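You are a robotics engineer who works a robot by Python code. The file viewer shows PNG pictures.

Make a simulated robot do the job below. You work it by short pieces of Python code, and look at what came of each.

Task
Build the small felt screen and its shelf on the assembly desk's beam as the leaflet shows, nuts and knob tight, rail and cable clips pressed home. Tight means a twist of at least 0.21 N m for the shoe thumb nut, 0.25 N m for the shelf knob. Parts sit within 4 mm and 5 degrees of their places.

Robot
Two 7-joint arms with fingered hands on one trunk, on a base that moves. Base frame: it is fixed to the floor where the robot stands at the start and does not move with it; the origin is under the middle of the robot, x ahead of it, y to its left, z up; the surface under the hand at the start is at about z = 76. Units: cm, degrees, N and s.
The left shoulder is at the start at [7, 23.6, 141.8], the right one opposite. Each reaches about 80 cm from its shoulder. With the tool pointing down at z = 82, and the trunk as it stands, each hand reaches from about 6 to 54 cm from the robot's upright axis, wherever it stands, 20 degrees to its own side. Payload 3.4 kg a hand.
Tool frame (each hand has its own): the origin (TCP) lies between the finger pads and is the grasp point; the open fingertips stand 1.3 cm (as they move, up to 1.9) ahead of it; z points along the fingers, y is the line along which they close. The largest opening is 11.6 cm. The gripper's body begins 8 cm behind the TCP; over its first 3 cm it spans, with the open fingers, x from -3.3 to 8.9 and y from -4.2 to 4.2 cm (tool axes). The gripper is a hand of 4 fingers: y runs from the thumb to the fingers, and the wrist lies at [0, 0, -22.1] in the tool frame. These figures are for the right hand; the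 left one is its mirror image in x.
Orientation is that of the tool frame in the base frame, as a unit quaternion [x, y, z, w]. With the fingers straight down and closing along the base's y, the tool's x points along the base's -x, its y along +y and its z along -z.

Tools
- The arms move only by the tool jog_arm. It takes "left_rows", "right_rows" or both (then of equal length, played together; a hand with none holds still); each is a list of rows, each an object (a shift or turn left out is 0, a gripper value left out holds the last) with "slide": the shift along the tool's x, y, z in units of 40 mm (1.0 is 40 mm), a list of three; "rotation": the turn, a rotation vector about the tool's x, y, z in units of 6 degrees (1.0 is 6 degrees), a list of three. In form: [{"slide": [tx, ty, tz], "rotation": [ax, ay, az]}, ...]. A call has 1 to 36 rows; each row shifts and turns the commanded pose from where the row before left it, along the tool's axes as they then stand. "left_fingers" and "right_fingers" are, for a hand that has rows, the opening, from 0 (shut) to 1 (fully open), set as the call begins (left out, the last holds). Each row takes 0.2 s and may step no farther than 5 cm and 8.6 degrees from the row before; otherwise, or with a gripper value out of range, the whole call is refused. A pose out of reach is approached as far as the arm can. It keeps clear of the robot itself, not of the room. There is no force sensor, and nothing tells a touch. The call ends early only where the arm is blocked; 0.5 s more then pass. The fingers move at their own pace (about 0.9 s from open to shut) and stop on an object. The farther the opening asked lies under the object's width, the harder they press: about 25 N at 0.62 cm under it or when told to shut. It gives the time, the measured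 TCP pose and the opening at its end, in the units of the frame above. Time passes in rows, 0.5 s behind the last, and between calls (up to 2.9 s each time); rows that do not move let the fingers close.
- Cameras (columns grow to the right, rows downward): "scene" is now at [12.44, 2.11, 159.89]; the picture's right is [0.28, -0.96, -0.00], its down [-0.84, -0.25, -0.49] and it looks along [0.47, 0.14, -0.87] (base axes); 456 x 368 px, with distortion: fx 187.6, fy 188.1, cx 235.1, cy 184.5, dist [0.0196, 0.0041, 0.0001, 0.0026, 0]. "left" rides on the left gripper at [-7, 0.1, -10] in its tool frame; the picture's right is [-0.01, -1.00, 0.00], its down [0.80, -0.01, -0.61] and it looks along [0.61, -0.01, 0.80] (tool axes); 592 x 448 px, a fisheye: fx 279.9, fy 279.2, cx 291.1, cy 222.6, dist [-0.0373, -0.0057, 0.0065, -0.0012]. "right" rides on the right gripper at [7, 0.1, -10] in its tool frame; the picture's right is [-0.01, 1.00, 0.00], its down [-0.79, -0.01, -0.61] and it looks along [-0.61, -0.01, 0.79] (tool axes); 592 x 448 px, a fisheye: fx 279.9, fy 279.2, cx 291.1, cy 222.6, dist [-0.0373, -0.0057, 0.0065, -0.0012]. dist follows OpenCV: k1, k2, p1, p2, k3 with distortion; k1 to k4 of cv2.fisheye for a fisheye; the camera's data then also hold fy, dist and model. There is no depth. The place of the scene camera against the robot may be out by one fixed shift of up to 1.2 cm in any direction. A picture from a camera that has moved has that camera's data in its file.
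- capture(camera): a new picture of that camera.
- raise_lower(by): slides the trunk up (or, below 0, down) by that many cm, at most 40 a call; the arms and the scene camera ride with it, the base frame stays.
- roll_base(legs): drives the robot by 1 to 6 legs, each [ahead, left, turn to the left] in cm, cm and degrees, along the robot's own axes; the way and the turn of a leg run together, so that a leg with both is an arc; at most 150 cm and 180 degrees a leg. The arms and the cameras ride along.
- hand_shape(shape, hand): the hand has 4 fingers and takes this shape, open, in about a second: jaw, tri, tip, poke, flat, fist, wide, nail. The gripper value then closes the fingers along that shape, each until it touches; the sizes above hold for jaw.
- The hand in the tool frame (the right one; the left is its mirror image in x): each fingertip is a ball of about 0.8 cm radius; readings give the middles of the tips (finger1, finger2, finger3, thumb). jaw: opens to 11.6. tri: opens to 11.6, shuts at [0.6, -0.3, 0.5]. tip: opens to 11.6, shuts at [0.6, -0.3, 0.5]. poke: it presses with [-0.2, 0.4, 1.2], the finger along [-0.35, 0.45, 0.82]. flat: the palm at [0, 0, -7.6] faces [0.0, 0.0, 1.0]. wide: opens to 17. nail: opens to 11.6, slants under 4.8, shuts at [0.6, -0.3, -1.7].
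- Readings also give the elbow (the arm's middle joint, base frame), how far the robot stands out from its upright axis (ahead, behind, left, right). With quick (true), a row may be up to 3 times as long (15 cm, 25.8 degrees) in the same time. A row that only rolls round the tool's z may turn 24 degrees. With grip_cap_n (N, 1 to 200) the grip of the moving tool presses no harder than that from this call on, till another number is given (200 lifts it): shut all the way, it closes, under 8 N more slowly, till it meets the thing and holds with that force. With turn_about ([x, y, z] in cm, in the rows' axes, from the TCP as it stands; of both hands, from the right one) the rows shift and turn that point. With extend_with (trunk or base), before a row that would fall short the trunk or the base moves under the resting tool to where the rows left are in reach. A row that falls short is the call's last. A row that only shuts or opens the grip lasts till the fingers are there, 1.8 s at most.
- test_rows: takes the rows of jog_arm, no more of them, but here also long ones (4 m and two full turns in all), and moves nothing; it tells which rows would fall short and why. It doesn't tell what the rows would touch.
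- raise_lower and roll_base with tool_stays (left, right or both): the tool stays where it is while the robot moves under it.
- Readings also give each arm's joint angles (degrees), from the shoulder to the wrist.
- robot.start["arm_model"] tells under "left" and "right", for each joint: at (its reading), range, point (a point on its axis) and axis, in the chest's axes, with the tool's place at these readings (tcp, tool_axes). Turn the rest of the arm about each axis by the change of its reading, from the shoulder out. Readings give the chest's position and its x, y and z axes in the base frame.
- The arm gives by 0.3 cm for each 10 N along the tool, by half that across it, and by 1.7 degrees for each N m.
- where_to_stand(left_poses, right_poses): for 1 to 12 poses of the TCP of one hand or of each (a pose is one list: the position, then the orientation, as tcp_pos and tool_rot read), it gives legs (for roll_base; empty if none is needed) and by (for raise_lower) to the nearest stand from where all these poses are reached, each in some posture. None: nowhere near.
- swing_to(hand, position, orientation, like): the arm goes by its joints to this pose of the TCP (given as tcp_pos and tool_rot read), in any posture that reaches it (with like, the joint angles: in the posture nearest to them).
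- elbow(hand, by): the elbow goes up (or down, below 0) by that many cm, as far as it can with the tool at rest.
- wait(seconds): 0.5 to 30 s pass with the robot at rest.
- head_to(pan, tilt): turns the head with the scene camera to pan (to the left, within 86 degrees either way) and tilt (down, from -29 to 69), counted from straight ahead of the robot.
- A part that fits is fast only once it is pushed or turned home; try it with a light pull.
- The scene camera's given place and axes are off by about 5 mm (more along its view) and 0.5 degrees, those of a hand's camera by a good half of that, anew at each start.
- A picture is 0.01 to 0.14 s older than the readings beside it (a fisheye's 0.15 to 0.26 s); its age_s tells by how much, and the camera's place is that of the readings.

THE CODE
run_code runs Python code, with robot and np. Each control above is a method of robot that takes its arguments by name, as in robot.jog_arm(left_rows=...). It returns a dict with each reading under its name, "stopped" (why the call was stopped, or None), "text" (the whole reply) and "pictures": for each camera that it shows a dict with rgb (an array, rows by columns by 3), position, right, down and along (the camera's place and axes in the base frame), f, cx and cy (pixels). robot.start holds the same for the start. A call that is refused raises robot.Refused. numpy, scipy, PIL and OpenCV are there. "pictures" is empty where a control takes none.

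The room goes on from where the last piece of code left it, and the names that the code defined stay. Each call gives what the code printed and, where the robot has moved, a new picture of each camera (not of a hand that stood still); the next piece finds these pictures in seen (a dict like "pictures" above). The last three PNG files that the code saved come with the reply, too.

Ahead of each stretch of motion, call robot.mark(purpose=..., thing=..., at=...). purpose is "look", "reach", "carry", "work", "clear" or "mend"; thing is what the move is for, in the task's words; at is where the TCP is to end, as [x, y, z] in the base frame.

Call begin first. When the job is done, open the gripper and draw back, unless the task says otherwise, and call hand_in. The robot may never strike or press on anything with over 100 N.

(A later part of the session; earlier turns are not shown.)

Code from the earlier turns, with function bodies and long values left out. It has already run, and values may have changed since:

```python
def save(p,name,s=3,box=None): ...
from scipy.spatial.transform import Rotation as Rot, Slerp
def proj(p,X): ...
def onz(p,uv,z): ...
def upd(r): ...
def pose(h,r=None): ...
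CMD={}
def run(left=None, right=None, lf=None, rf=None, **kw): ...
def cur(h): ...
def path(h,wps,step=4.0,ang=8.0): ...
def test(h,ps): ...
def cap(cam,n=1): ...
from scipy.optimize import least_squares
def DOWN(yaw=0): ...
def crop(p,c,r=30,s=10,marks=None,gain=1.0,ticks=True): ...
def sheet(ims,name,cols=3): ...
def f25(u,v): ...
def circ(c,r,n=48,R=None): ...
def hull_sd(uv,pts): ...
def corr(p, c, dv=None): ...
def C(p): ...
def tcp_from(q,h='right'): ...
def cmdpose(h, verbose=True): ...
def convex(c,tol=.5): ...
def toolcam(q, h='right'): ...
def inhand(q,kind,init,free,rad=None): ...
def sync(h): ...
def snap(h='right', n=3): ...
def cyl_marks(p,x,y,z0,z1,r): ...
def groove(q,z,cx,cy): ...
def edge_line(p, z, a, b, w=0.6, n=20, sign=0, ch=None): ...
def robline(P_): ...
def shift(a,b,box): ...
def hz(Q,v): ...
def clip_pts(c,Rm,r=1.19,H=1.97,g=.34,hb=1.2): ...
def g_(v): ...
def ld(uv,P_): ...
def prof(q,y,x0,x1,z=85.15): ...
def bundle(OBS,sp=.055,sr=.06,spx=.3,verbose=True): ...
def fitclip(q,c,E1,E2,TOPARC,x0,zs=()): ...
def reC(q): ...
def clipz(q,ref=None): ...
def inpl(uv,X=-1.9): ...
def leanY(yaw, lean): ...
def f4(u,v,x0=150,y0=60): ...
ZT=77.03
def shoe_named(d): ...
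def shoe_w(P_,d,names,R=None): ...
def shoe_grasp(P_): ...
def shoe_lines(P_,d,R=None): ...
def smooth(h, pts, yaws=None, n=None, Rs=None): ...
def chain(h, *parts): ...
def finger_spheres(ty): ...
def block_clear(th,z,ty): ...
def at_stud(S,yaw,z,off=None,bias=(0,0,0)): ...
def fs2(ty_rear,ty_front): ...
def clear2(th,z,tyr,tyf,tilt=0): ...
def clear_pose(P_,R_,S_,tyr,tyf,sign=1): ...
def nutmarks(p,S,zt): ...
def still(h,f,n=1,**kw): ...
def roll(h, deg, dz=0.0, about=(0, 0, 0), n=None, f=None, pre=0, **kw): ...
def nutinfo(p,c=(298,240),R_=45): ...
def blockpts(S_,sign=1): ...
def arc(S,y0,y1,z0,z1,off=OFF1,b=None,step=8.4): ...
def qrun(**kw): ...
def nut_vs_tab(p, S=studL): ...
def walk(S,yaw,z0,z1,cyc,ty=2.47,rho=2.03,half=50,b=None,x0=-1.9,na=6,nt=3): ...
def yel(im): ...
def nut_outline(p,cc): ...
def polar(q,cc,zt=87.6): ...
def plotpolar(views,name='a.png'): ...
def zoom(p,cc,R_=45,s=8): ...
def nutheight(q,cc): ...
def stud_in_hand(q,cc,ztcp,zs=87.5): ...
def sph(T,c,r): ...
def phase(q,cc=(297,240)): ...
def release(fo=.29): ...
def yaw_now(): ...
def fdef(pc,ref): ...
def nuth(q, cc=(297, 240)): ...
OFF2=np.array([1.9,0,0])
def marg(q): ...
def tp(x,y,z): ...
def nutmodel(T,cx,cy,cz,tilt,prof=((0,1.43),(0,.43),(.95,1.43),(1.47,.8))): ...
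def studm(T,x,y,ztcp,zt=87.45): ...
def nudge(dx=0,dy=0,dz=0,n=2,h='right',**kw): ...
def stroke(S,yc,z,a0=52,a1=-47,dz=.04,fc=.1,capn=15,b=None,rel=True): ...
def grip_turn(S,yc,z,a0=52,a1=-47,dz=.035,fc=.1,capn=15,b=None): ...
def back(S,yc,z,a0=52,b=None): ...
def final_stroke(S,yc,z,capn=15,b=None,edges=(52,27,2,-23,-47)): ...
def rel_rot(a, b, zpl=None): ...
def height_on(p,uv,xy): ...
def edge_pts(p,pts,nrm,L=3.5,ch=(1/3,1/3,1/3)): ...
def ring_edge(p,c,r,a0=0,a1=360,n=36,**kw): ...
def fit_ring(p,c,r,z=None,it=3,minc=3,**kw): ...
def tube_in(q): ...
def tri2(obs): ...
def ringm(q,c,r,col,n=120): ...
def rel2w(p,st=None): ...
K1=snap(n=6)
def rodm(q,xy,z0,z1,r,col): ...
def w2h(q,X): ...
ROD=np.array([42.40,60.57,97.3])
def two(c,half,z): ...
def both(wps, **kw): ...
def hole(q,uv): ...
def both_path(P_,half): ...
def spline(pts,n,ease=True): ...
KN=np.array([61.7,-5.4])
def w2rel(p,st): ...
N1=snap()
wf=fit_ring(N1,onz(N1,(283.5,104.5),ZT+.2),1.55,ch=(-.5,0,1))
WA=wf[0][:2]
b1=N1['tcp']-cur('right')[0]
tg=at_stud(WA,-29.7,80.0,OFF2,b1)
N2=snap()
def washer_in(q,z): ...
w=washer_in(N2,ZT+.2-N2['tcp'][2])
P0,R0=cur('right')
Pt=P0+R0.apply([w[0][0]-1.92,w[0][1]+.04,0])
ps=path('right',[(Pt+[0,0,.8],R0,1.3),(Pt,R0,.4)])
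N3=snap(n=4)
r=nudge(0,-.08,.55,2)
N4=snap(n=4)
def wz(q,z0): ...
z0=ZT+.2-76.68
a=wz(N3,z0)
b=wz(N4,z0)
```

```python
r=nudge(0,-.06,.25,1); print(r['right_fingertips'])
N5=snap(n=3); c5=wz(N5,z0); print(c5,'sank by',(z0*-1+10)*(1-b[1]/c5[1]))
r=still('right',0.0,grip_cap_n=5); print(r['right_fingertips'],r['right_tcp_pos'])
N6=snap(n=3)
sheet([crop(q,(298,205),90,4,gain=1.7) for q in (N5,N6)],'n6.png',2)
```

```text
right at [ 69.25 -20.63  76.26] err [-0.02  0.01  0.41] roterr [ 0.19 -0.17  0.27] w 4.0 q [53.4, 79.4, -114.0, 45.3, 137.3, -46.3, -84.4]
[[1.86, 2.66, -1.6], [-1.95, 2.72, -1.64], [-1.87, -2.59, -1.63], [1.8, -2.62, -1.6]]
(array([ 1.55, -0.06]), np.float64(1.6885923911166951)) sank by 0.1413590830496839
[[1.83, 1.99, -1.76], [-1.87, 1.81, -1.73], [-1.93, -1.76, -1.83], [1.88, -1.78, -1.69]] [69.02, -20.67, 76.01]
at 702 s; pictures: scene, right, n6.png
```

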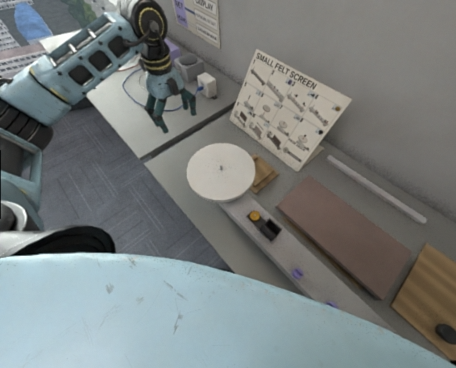

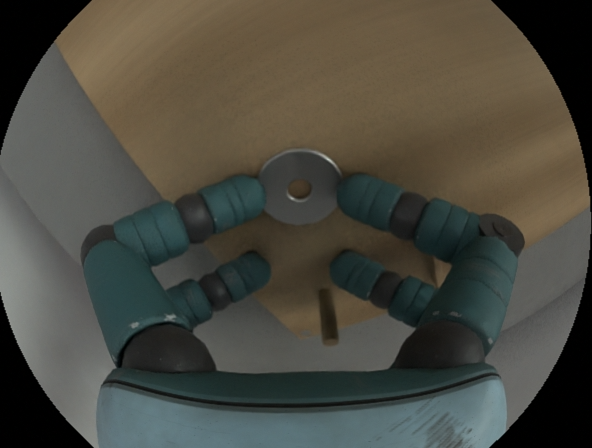

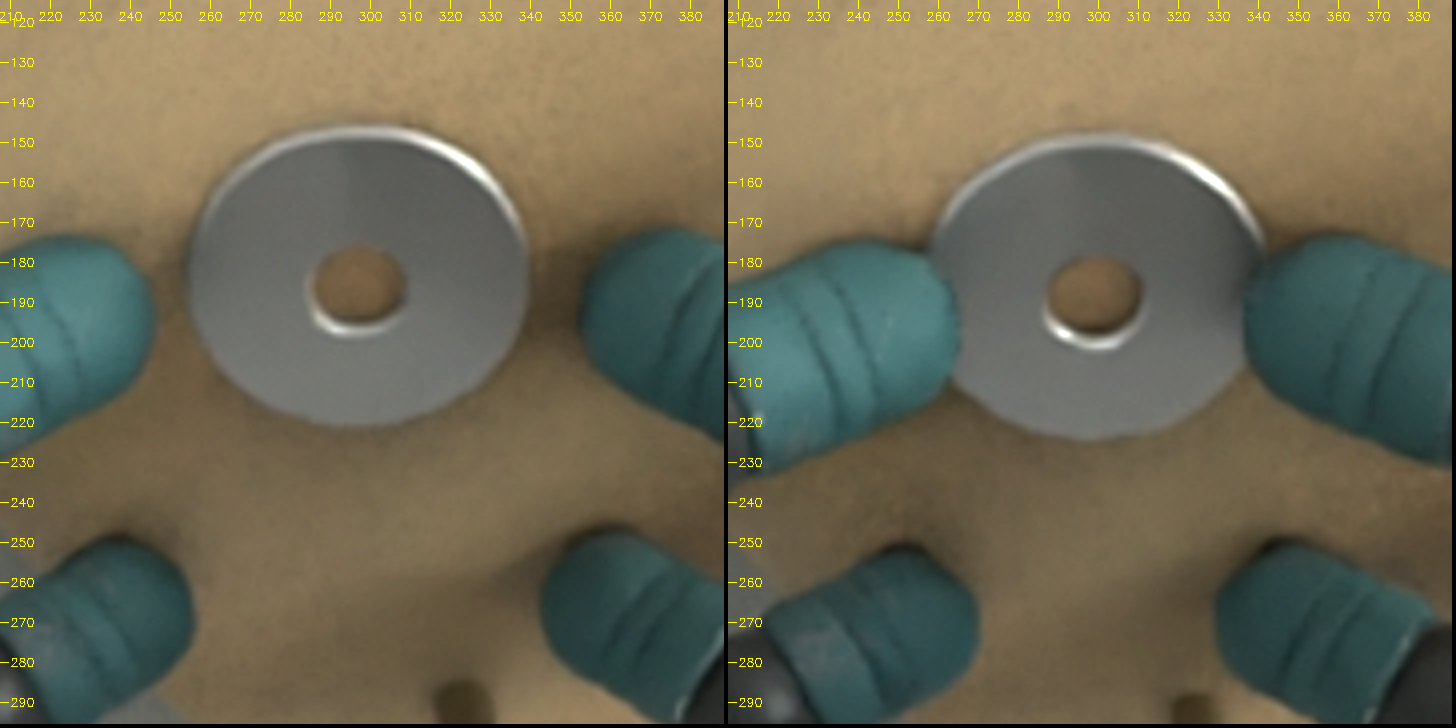

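```python
robot.mark(purpose='carry',thing='washer',at=[44.3,60.6,96])
P0,R0=cur('right')
r=run(right=path('right',[(P0+[0,0,1.6],R0,.8)])); print(r['right_fingertips'])
N7=snap(n=3)
sheet([crop(q,(298,205),90,4,gain=1.7) for q in (N6,N7)],'n7.png',2)
```

```text
right at [ 69.3  -20.49  77.49] err [0.03 0.15 0.04] roterr [ 0.22 -0.06  0.38] w 1.24 q [56.6, 82.7, -113.4, 49.5, 132.0, -47.2, -81.4]
[[1.83, 1.99, -1.76], [-1.9, 0.61, -1.82], [-1.87, -0.68, -1.75], [1.88, -1.7, -1.66]]
at 703 s; pictures: scene, right, n7.png
```

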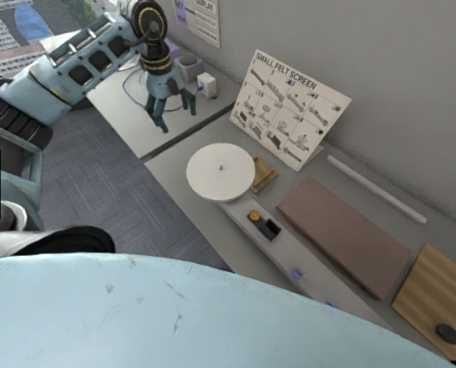

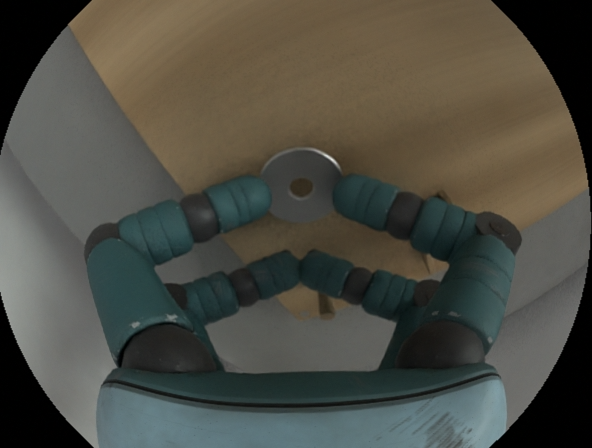

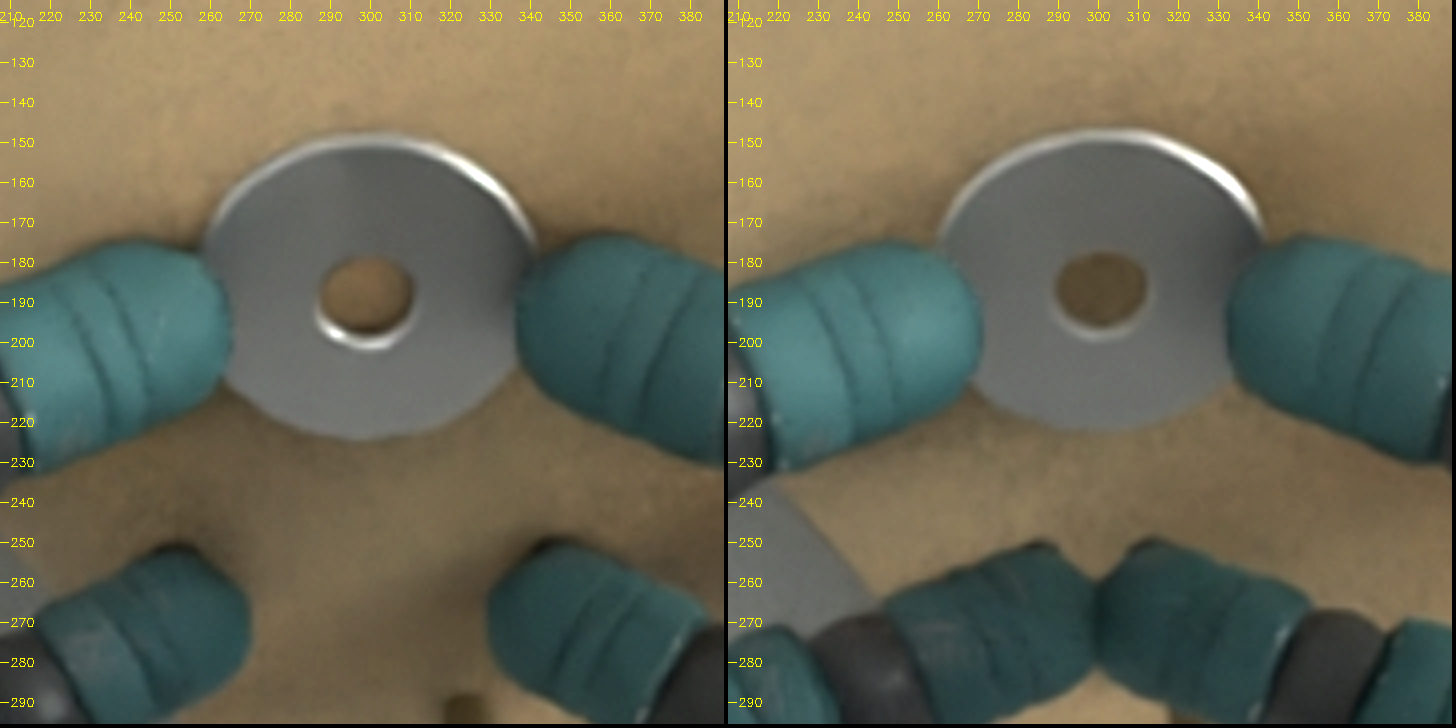

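```python
def washer_pose(q,z0=-1.05):
    T=toolcam(q['raw']); c=np.array([-1.9,.1,-z0])
    E=np.r_[ring_edge(T,c,1.59,130,230,n=20,L=5),ring_edge(T,c,1.59,-35,35,n=14,L=5)]
    X=onz(T,E[:,:2],-z0)[:,:2]; o=least_squares(lambda v:np.hypot(*(X-v[:2]).T)-v[2],[*c[:2],1.59],loss='soft_l1',f_scale=.02)
    h=fit_ring(T,[*o.x[:2],-z0],.44,L=3,minc=1)
    return np.array([-o.x[0],o.x[1]]).round(2),o.x[2].round(3),np.array([-h[0][0],h[0][1]]).round(2),round(h[1],2)
print(washer_pose(N7),washer_pose(N6),washer_pose(N4,-(ZT+.2-76.25)))
P0,R0=cur('right'); WH=np.array([1.9,.12,0]); hov=at_stud(ROD,0,101.6,WH)
P_=spline([P0,P0+[0,0,5],[66,-13,90],[56,15,99],[47,46,102],hov[0]],30)
ps=[(p_,DOWN(-29.7*(1-min(1,max(0,(i-3)/22))))) for i,p_ in enumerate(P_)]
print(np.linalg.norm(np.diff(P_,axis=0),axis=1).max(),test('right',ps)[:40])
r=run(right=ps); print(r['right_fingertips'])
N8=snap(n=5); N8L=cap('left',3); print(washer_pose(N8),N8['tcp'])
sheet([crop(N8,(298,165),55,8,[(proj(N8,circ(ROD,.3,20)),(255,0,0))],gain=1.4)],'n8.png',1)
```

```text
(array([1.74, 0.08]), np.float64(1.563), array([1.8 , 0.07]), np.float64(0.41)) (array([1.7 , 0.07]), np.float64(1.625), array([1.74, 0.01]), np.float64(0.45)) (array([ 1.82, -0.06]), np.float64(1.546), array([ 1.88, -0.13]), np.float64(0.43))
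30 every row is in reach
4.099745609310234 every row is in reach
right fingertips a
right at [ 43.92  60.3  102.01] err [-0.38 -0.15  0.41] roterr [ 0.11 -0.11  0.11] w 0.0 q [83.8, -10.4, -80.6, 70.3, 80.4, -97.5, 18.0]
[[1.93, 0.69, -1.85], [-1.93, 0.56, -1.61], [-1.91, -0.63, -1.55], [1.87, -0.57, -1.83]]
(array([1.92, 0.15]), np.float64(1.596), array([1.79, 0.22]), np.float64(0.37)) [ 43.9   60.33 101.97]
at 710 s; pictures: scene, right, n8.png
```

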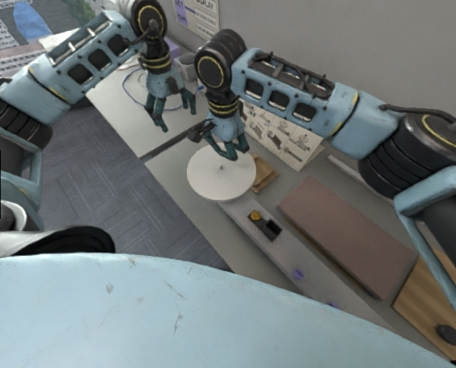

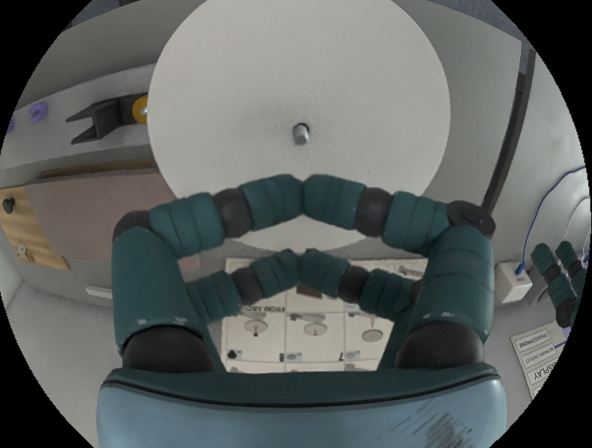

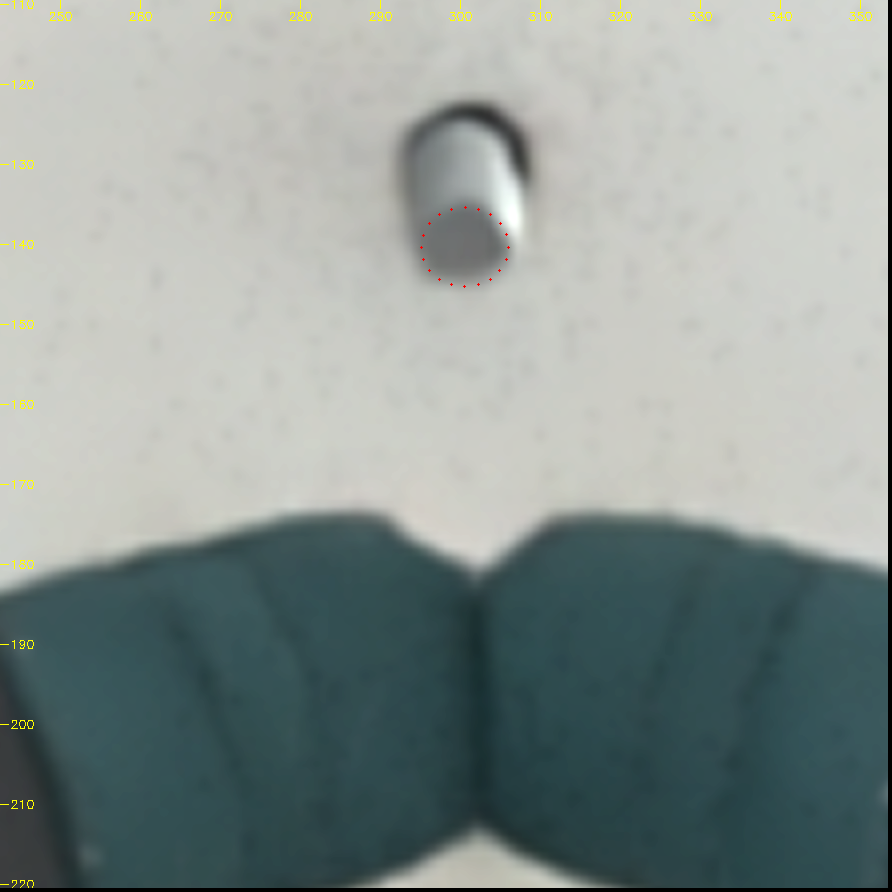

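```python
Sc=cap('scene',6); save(Sc,'s.png',3)
save(N8,'r.png',2.5,) ; save(N8L,'l.png',2)
```

```text
at 710 s; pictures: s.png, r.png, l.png
```

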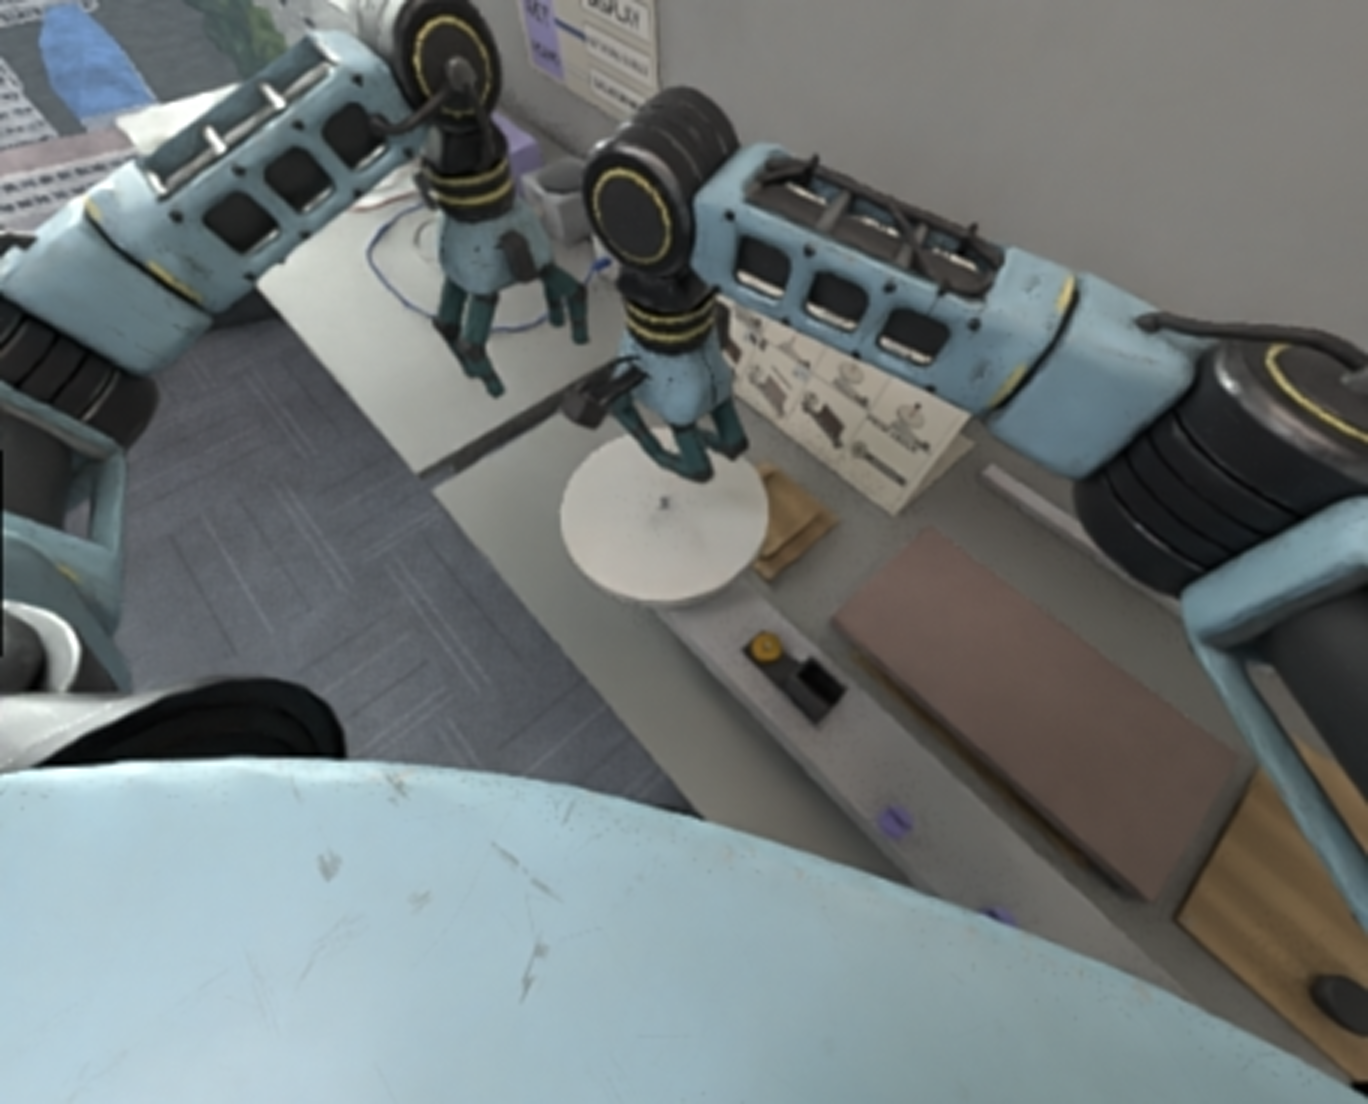

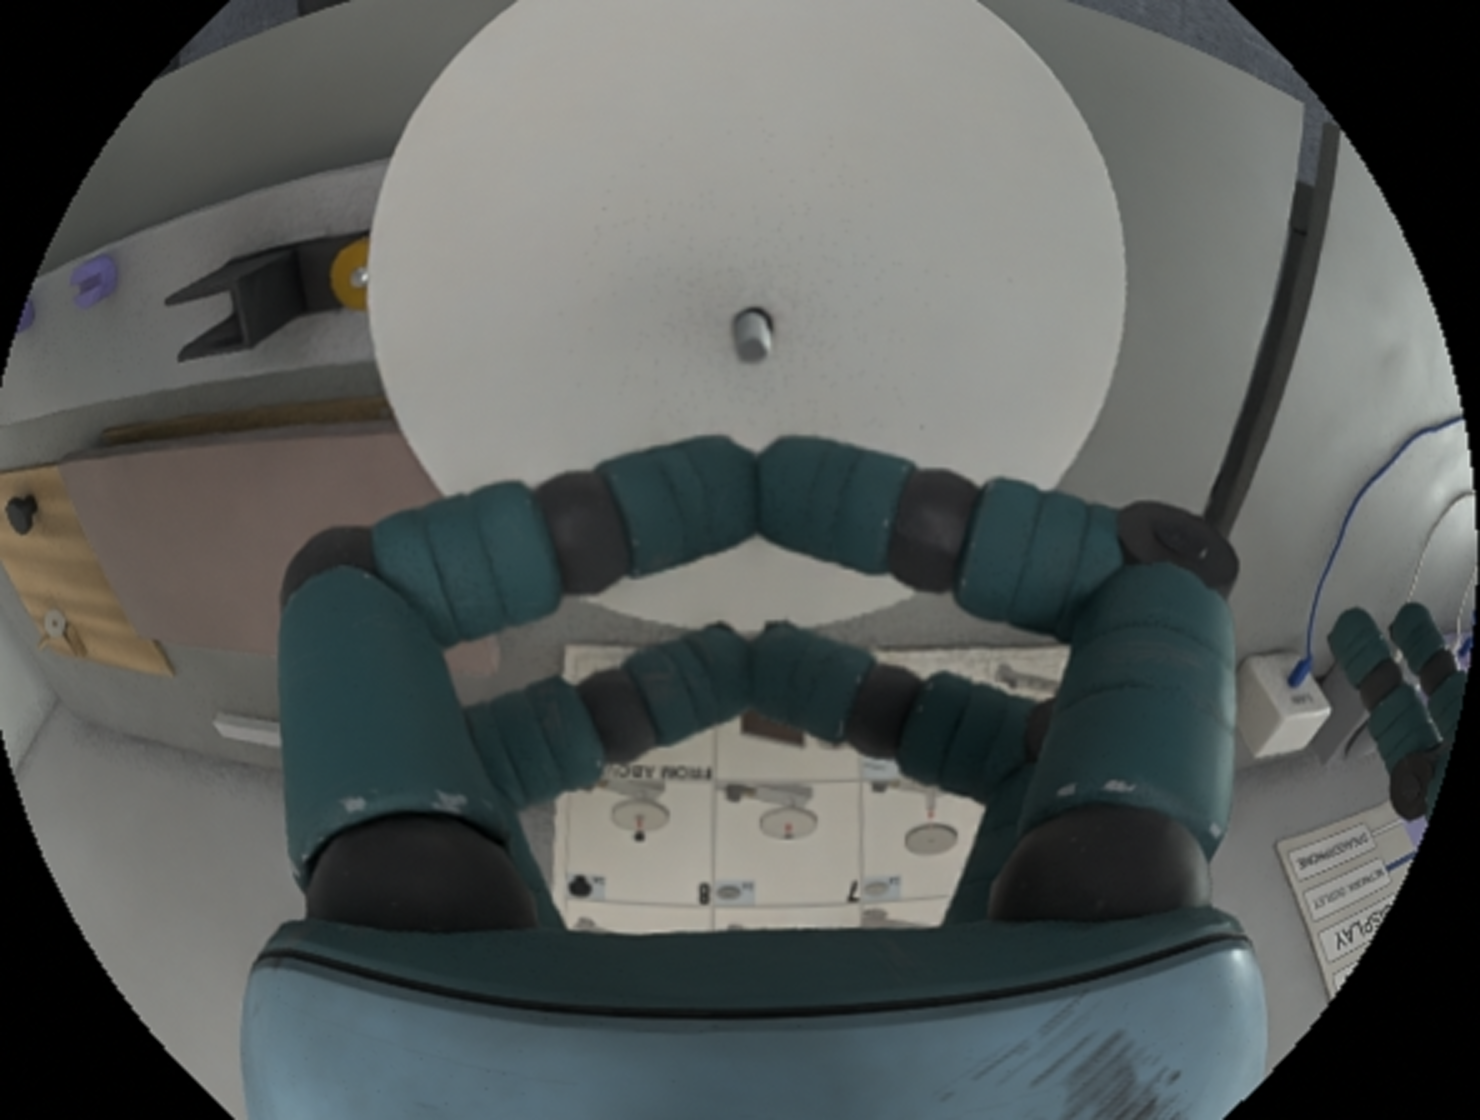

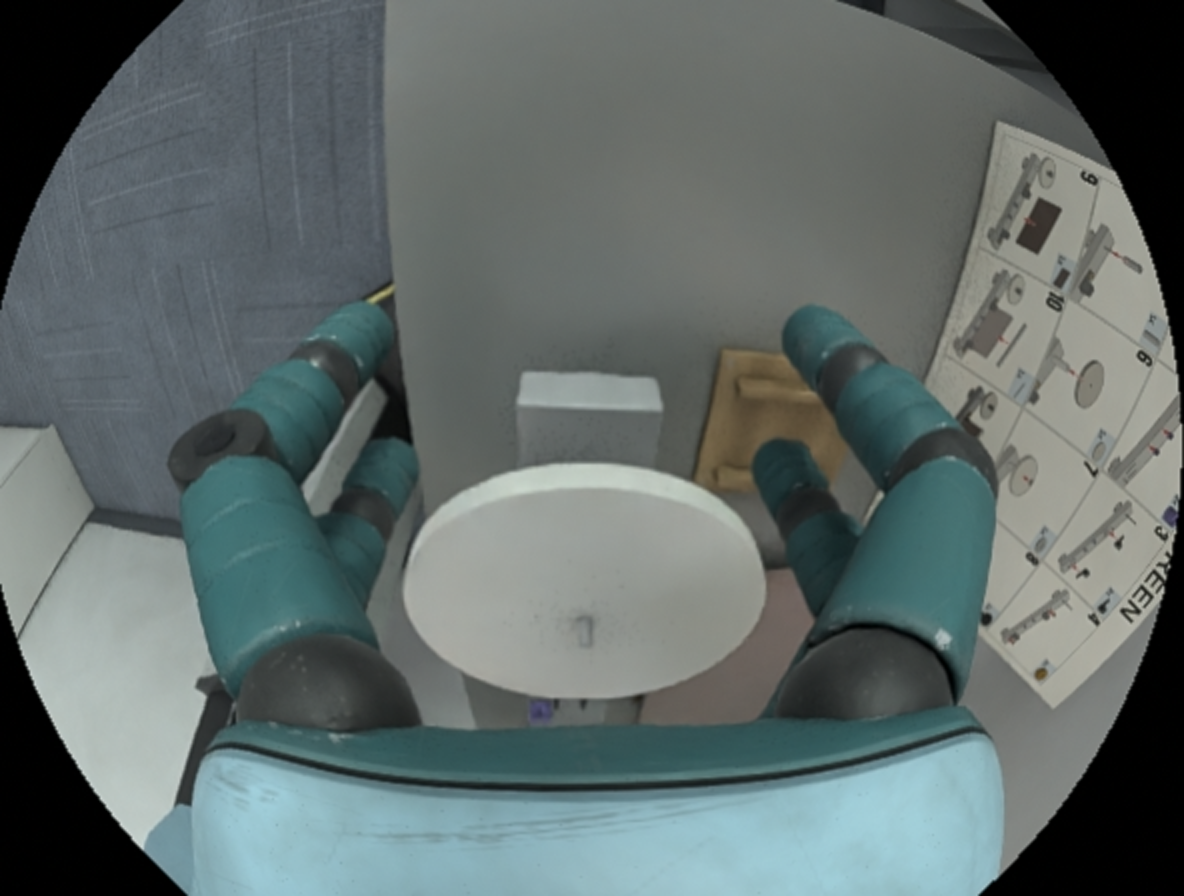

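```python
print(onz(N8,(22.3,249),ZT+.2), proj(N8,[*WA,ZT+.2]),proj(N8,[71.7,-15.8,77.8]),proj(N8,[71.7,-13.9,77.8]),proj(N8,[73.8,-21.6,80.3]),proj(N8,[*KN,80]))
sheet([crop(N8,(25,240),32,12,gain=1.7),crop(K1,(30,225),32,12,gain=1.7)],'w.png',2)
```

```text
[ 71.99 -17.09  77.23] [ 12.01 237.38] [ 22.79 249.77] [ 25.7 250.1] [ 13.75 259.75] [ 18.57 226.59]
at 710 s; pictures: w.png
```

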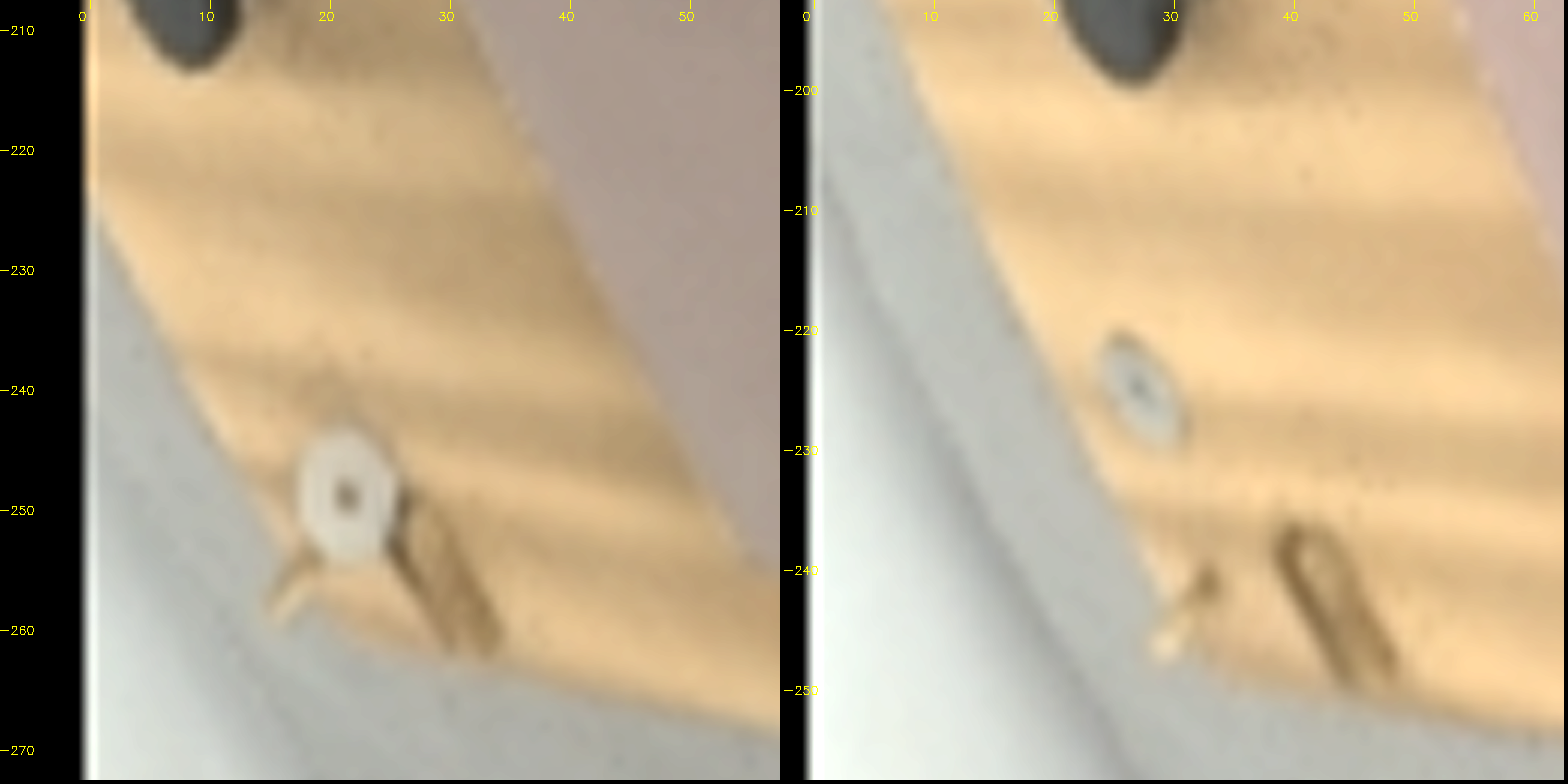

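```python
sync('right'); P0,R0=cur('right'); print(P0)
robot.mark(purpose='mend',thing='washer',at=[71.5,-17,85])
P_=spline([P0,[47,46,102.3],[57,14,98],[67,-11,89],[71.5,-17,85]],22)
ps=[(p_,DOWN(-29.7*min(1,(i+1)/20))) for i,p_ in enumerate(P_)]
print(np.linalg.norm(np.diff(P_,axis=0),axis=1).max())
if np.linalg.norm(np.diff(P_,axis=0),axis=1).max()>4.9:
    P_=spline([P0,[47,46,102.3],[57,14,98],[67,-11,89],[71.5,-17,85]],26); ps=[(p_,DOWN(-29.7*min(1,(i+1)/24))) for i,p_ in enumerate(P_)]
assert 'every row' in test('right',ps)
r=run(right=ps,rf=.355)
N9=snap(n=5); save(N9,'n9.png',2)
```

```text
[ 43.79  60.24 101.89]
4.985154980471684
26 every row is in reach
right at [ 72.08 -16.78  84.77] err [ 0.58  0.22 -0.23] roterr [0.25 0.05 0.27] w 4.17 q [62.3, 91.6, -97.6, 63.9, 108.3, -59.1, -64.9]
at 717 s; pictures: scene, right, n9.png
```

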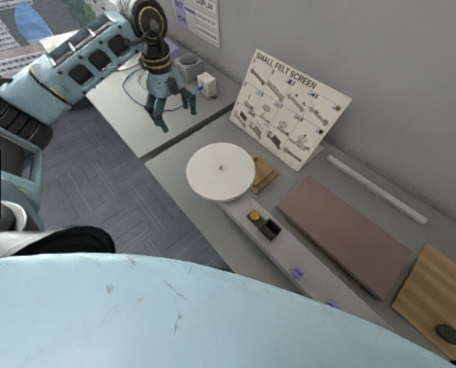

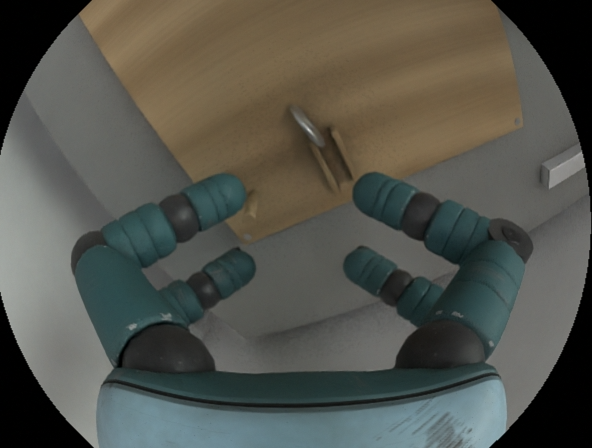

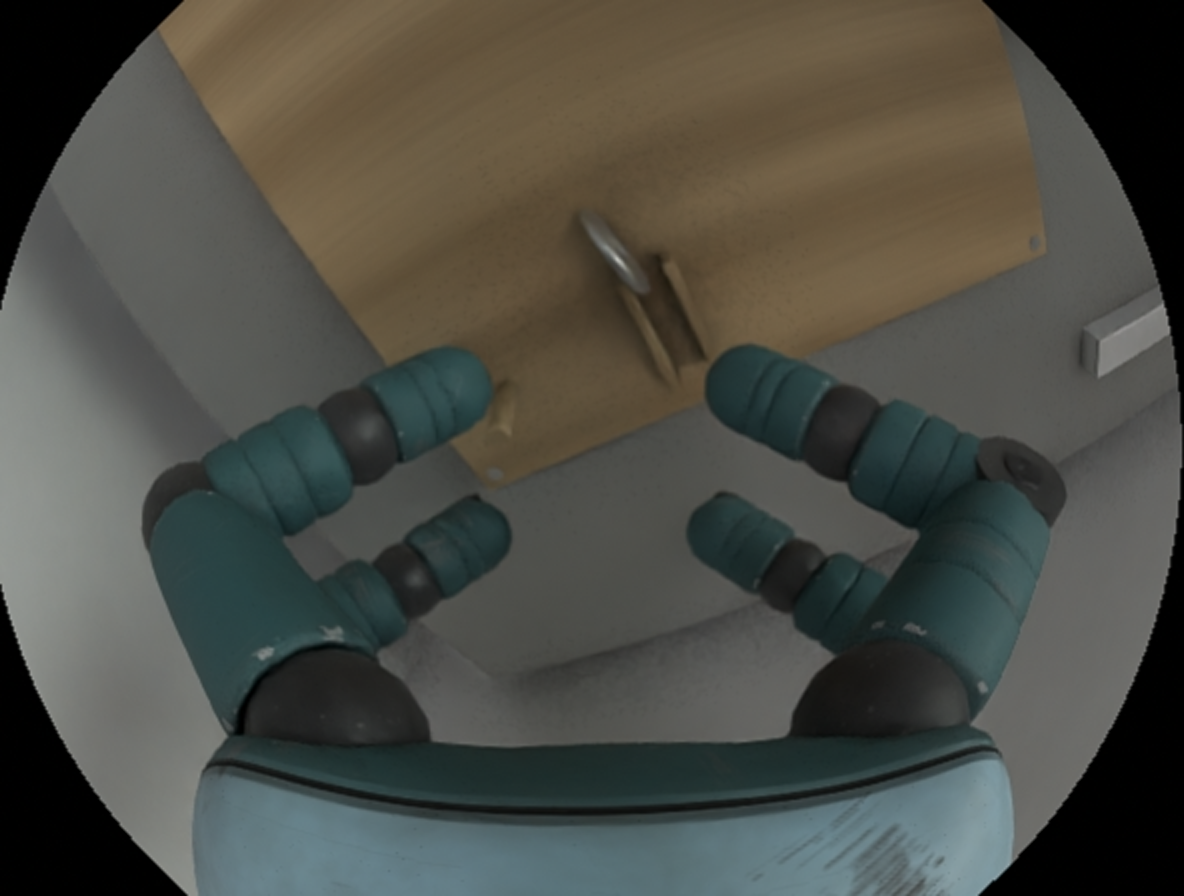

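```python
def wring(c,az,tilt,r=1.59,d=0,n=48):
    # normal: tilt from vertical, toward azimuth az
    Rw=Rot.from_euler('z',az,degrees=True)*Rot.from_euler('y',tilt,degrees=True); return np.array(c)+Rw.apply(circ([0,0,d],r,n))
sheet([crop(N9,(318,145),50,9,gain=1.7)],'w.png',1)
print(N9['tcp'],N9['position'])
```

```text
[ 72.11 -16.84  84.77] [ 65.95 -13.64  94.76]
at 717 s; pictures: w.png
```

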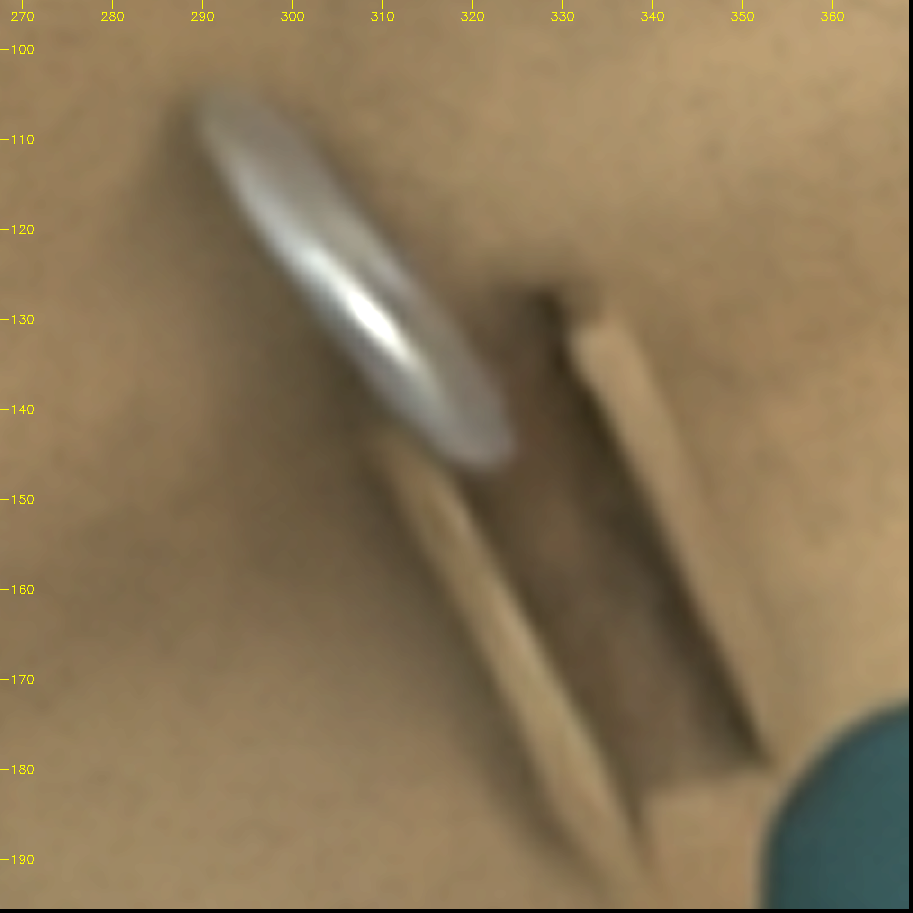

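```python
o9=np.array([[290,107],[293,104.3],[297.5,106],[302,111.5],[308.5,120],[315,128],[321.5,137],[324.7,143],[322,147],[317,145],[310,139],[304,130.5],[297,121],[291.5,113]])
o8=np.array([[21.5,243],[25,246],[25.6,250],[24.3,253.5],[21.5,254.5],[18.3,252.5],[17.2,248.5],[18.3,244.7]])
def wmodel(v,t=.24):
    c=np.array([v[0],v[1],ZT+1.59*np.sin(np.radians(v[3]))+t/2*abs(np.cos(np.radians(v[3])))]); return c,np.r_[wring(c,v[2],v[3],d=t/2),wring(c,v[2],v[3],d=-t/2)]
def f(v):
    c,Wp=wmodel(v); u8=proj(N8,Wp); return np.r_[hull_sd(proj(N9,Wp),o9),.5*hull_sd(u8+v[4:6],o8),v[4:6]*.2]
for t0 in (80,100):
    o=least_squares(f,[71,-16,95,t0,0,0],diff_step=None,x_scale=[.1,.1,2,2,1,1]); print(o.x,np.abs(o.fun).mean(),wmodel(o.x)[0])
o=least_squares(f,[71,-16,95,80,0,0],x_scale=[.1,.1,2,2,1,1]); Wv=o.x
print('rails',onz(N9,(312,144),77.8),onz(N9,(336,192),77.8),onz(N9,(334,130),77.8),onz(N9,(353,178),77.8),onz(N9,(327,127),ZT))
sheet([crop(N9,(310,130),35,10,[(proj(N9,wmodel(Wv)[1]),(255,0,0))],gain=1.7)],'w.png',1)
```

```text
[ 70.79 -15.34  94.23 104.93   0.8   -0.44] 0.29098739589947825 [ 70.79 -15.34  78.6 ]
[ 70.79 -15.34  94.23 104.93   0.8   -0.44] 0.29098737751661896 [ 70.79 -15.34  78.6 ]
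rails [ 72.26 -15.72  77.8 ] [ 76.33 -15.95  77.8 ] [ 72.08 -14.03  77.8 ] [ 75.89 -14.4   77.8 ] [ 71.95 -14.36  77.03]
at 717 s; pictures: w.png
```

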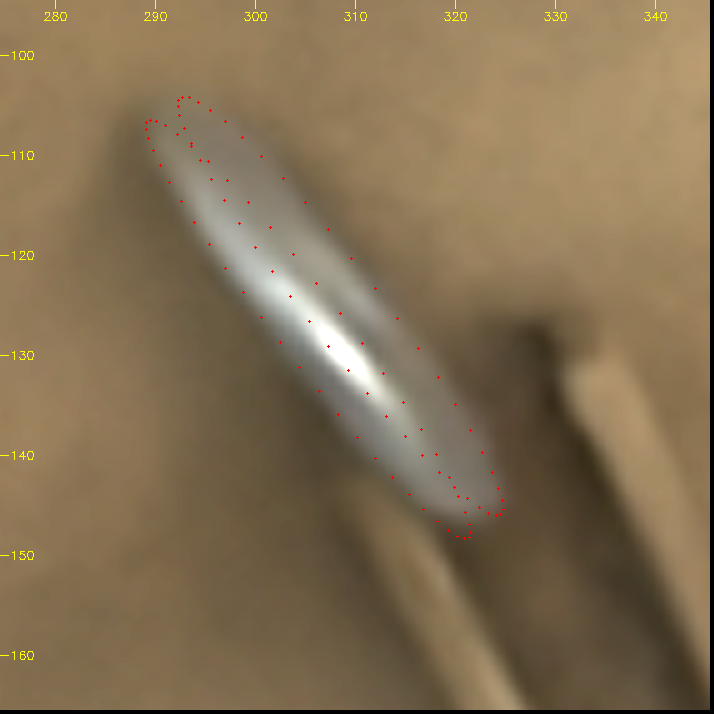

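```python
o=least_squares(lambda v:f([v[0],v[1],v[2],89.5,v[3],v[4]]),[71,-16,95,0,0],x_scale=[.1,.1,2,1,1]); print(o.x,np.abs(o.fun).mean())
WC=np.array([o.x[0],o.x[1],ZT+1.59]); waz=o.x[2]
r=upd(robot.hand_shape(shape='jaw',hand='right')); sync('right')
def leanX(yaw,phi):
    # pointing down, the wrist leaning toward the camera's side by phi
    return DOWN(yaw)*Rot.from_euler('y',-phi,degrees=True)
Qw=leanX(waz-180,5); print(Qw.as_matrix().round(2))
TIPR=np.array([-1.9,0,.45])
hov=WC+[0,0,3.6]-Qw.apply(TIPR)
ps=path('right',[(hov,Qw,1.0)],ang=7.5); assert 'every row' in test('right',ps)
r=run(right=ps,rf=.345); print(r['right_fingertips'])
N10=snap(n=5)
sheet([crop(N10,(298,205),75,6,[(proj(N10,wring(WC,waz,90,d=.12)),(255,0,0))],gain=1.7)],'w.png',1)
```

```text
Traceback (most recent call last):
  File "code191", line 2, in <module>
    o=least_squares(lambda v:f([v[0],v[1],v[2],89.5,v[3],v[4]]),[71,-16,95,0,0],x_scale=[.1,.1,2,1,1]); print(o.x,np.abs(o.fun).mean())
  File "code191", line 2, in <lambda>
    o=least_squares(lambda v:f([v[0],v[1],v[2],89.5,v[3],v[4]]),[71,-16,95,0,0],x_scale=[.1,.1,2,1,1]); print(o.x,np.abs(o.fun).mean())
                             ~^^^^^^^^^^^^^^^^^^^^^^^^^^^^^^^^^
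  File "code190", line 7, in f
    c,Wp=wmodel(v); u8=proj(N8,Wp); return np.r_[hull_sd(proj(N9,Wp),o9),.5*hull_sd(u8+v[4:6],o8),v[4:6]*.2]
                                                                                                  ~~~~~~^~~
TypeError: can't multiply sequence by non-int of type 'float'
at 717 s; pictures: none, as the robot has not moved
```

```python
o=least_squares(lambda v:f(np.array([v[0],v[1],v[2],89.5,v[3],v[4]])),[71,-15.5,95,0,0],x_scale=[.1,.1,2,1,1]); print(o.x,np.abs(o.fun).mean())
WC=np.array([o.x[0],o.x[1],ZT+1.59]); waz=o.x[2]
assert abs(waz-97)<12 and np.abs(o.fun).mean()<.6
r=upd(robot.hand_shape(shape='jaw',hand='right')); sync('right')
def leanX(yaw,phi):
    # pointing down, the wrist leaning toward the camera's side by phi
    return DOWN(yaw)*Rot.from_euler('y',-phi,degrees=True)
Qw=leanX(waz-180,5); print(Qw.as_matrix().round(2))
TIPR=np.array([-1.9,0,.45])
hov=WC+[0,0,3.6]-Qw.apply(TIPR)
robot.mark(purpose='mend',thing='washer',at=list(WC-Qw.apply(TIPR)))
ps=path('right',[(hov,Qw,1.0)],ang=7.5); assert 'every row' in test('right',ps)
r=run(right=ps,rf=.345); print(r['right_fingertips'])
N10=snap(n=5)
sheet([crop(N10,(298,205),75,6,[(proj(N10,wring(WC,waz,90,d=.12)),(255,0,0))],gain=1.7)],'w.png',1)
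```

```text
[ 70.77 -15.27  97.83   0.77  -0.47] 0.2868746287389979
[[-0.14  0.99  0.01]
 [ 0.99  0.14 -0.09]
 [-0.09 -0.   -1.  ]]
8 every row is in reach
right at [ 70.5  -13.3   82.43] err [-0.01  0.06 -0.07] roterr [ 0.46 -0.09  0.45] w 3.89 q [58.0, 93.1, -95.9, 77.3, 95.9, -53.7, 4.1]
[[1.95, 2.83, 0.52], [-1.92, 2.76, 0.55], [-1.88, -2.78, 0.54], [1.94, -2.78, 0.48]]
at 720 s; pictures: scene, right, w.png
```

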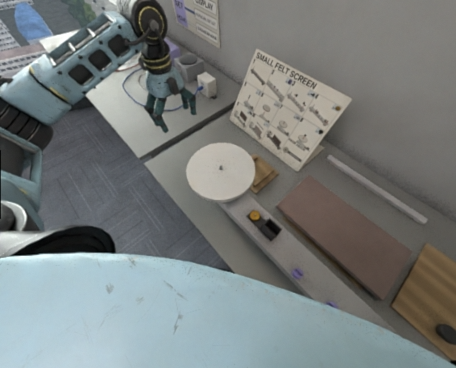

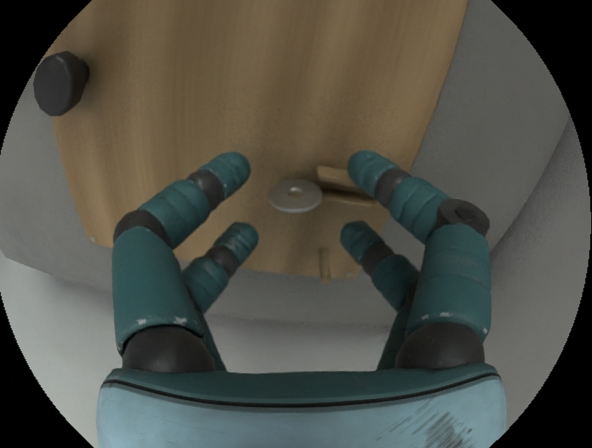

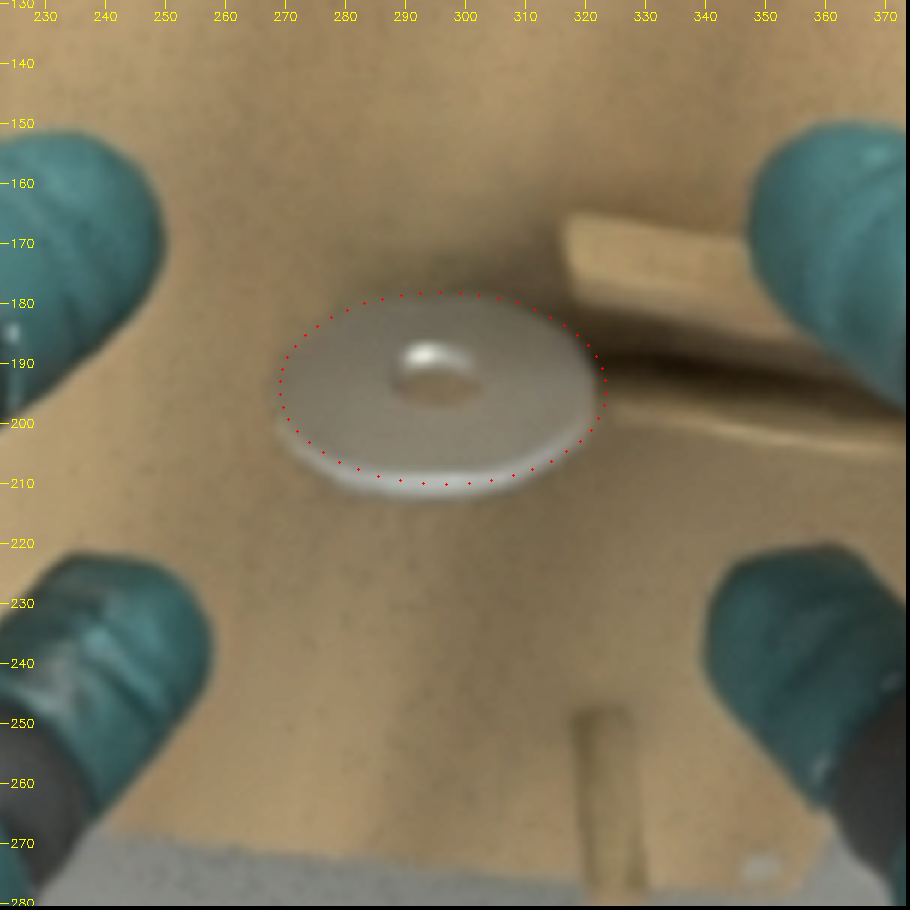

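```python
b1=N10['tcp']-cur('right')[0]; print(b1); b1[2]=0
WC2=WC+Qw.apply([0,-.08,0])
tg=WC2+[0,0,.13]-Qw.apply(TIPR)-b1
r=run(right=path('right',[(tg+[0,0,.8],Qw,1.0),(tg,Qw,.4)]))
N11=snap(n=4); T=toolcam(N11['raw'])
sheet([crop(N11,(298,235),65,7,[(proj(N11,wring(WC2,waz,90,d=.12)),(255,0,0)),(proj(T,np.array([[1.9,y_,-.45] for y_ in np.linspace(-2.5,2.5,30)])),(0,255,0))],gain=1.7)],'w.png',1)
```

```text
[ 0.    0.05 -0.  ]
right at [ 70.35 -13.26  79.18] err [-0.08  0.16  0.15] roterr [ 0.38 -0.18  0.38] w 3.87 q [54.8, 88.7, -98.1, 72.5, 98.6, -48.5, 3.0]
at 721 s; pictures: scene, right, w.png
```

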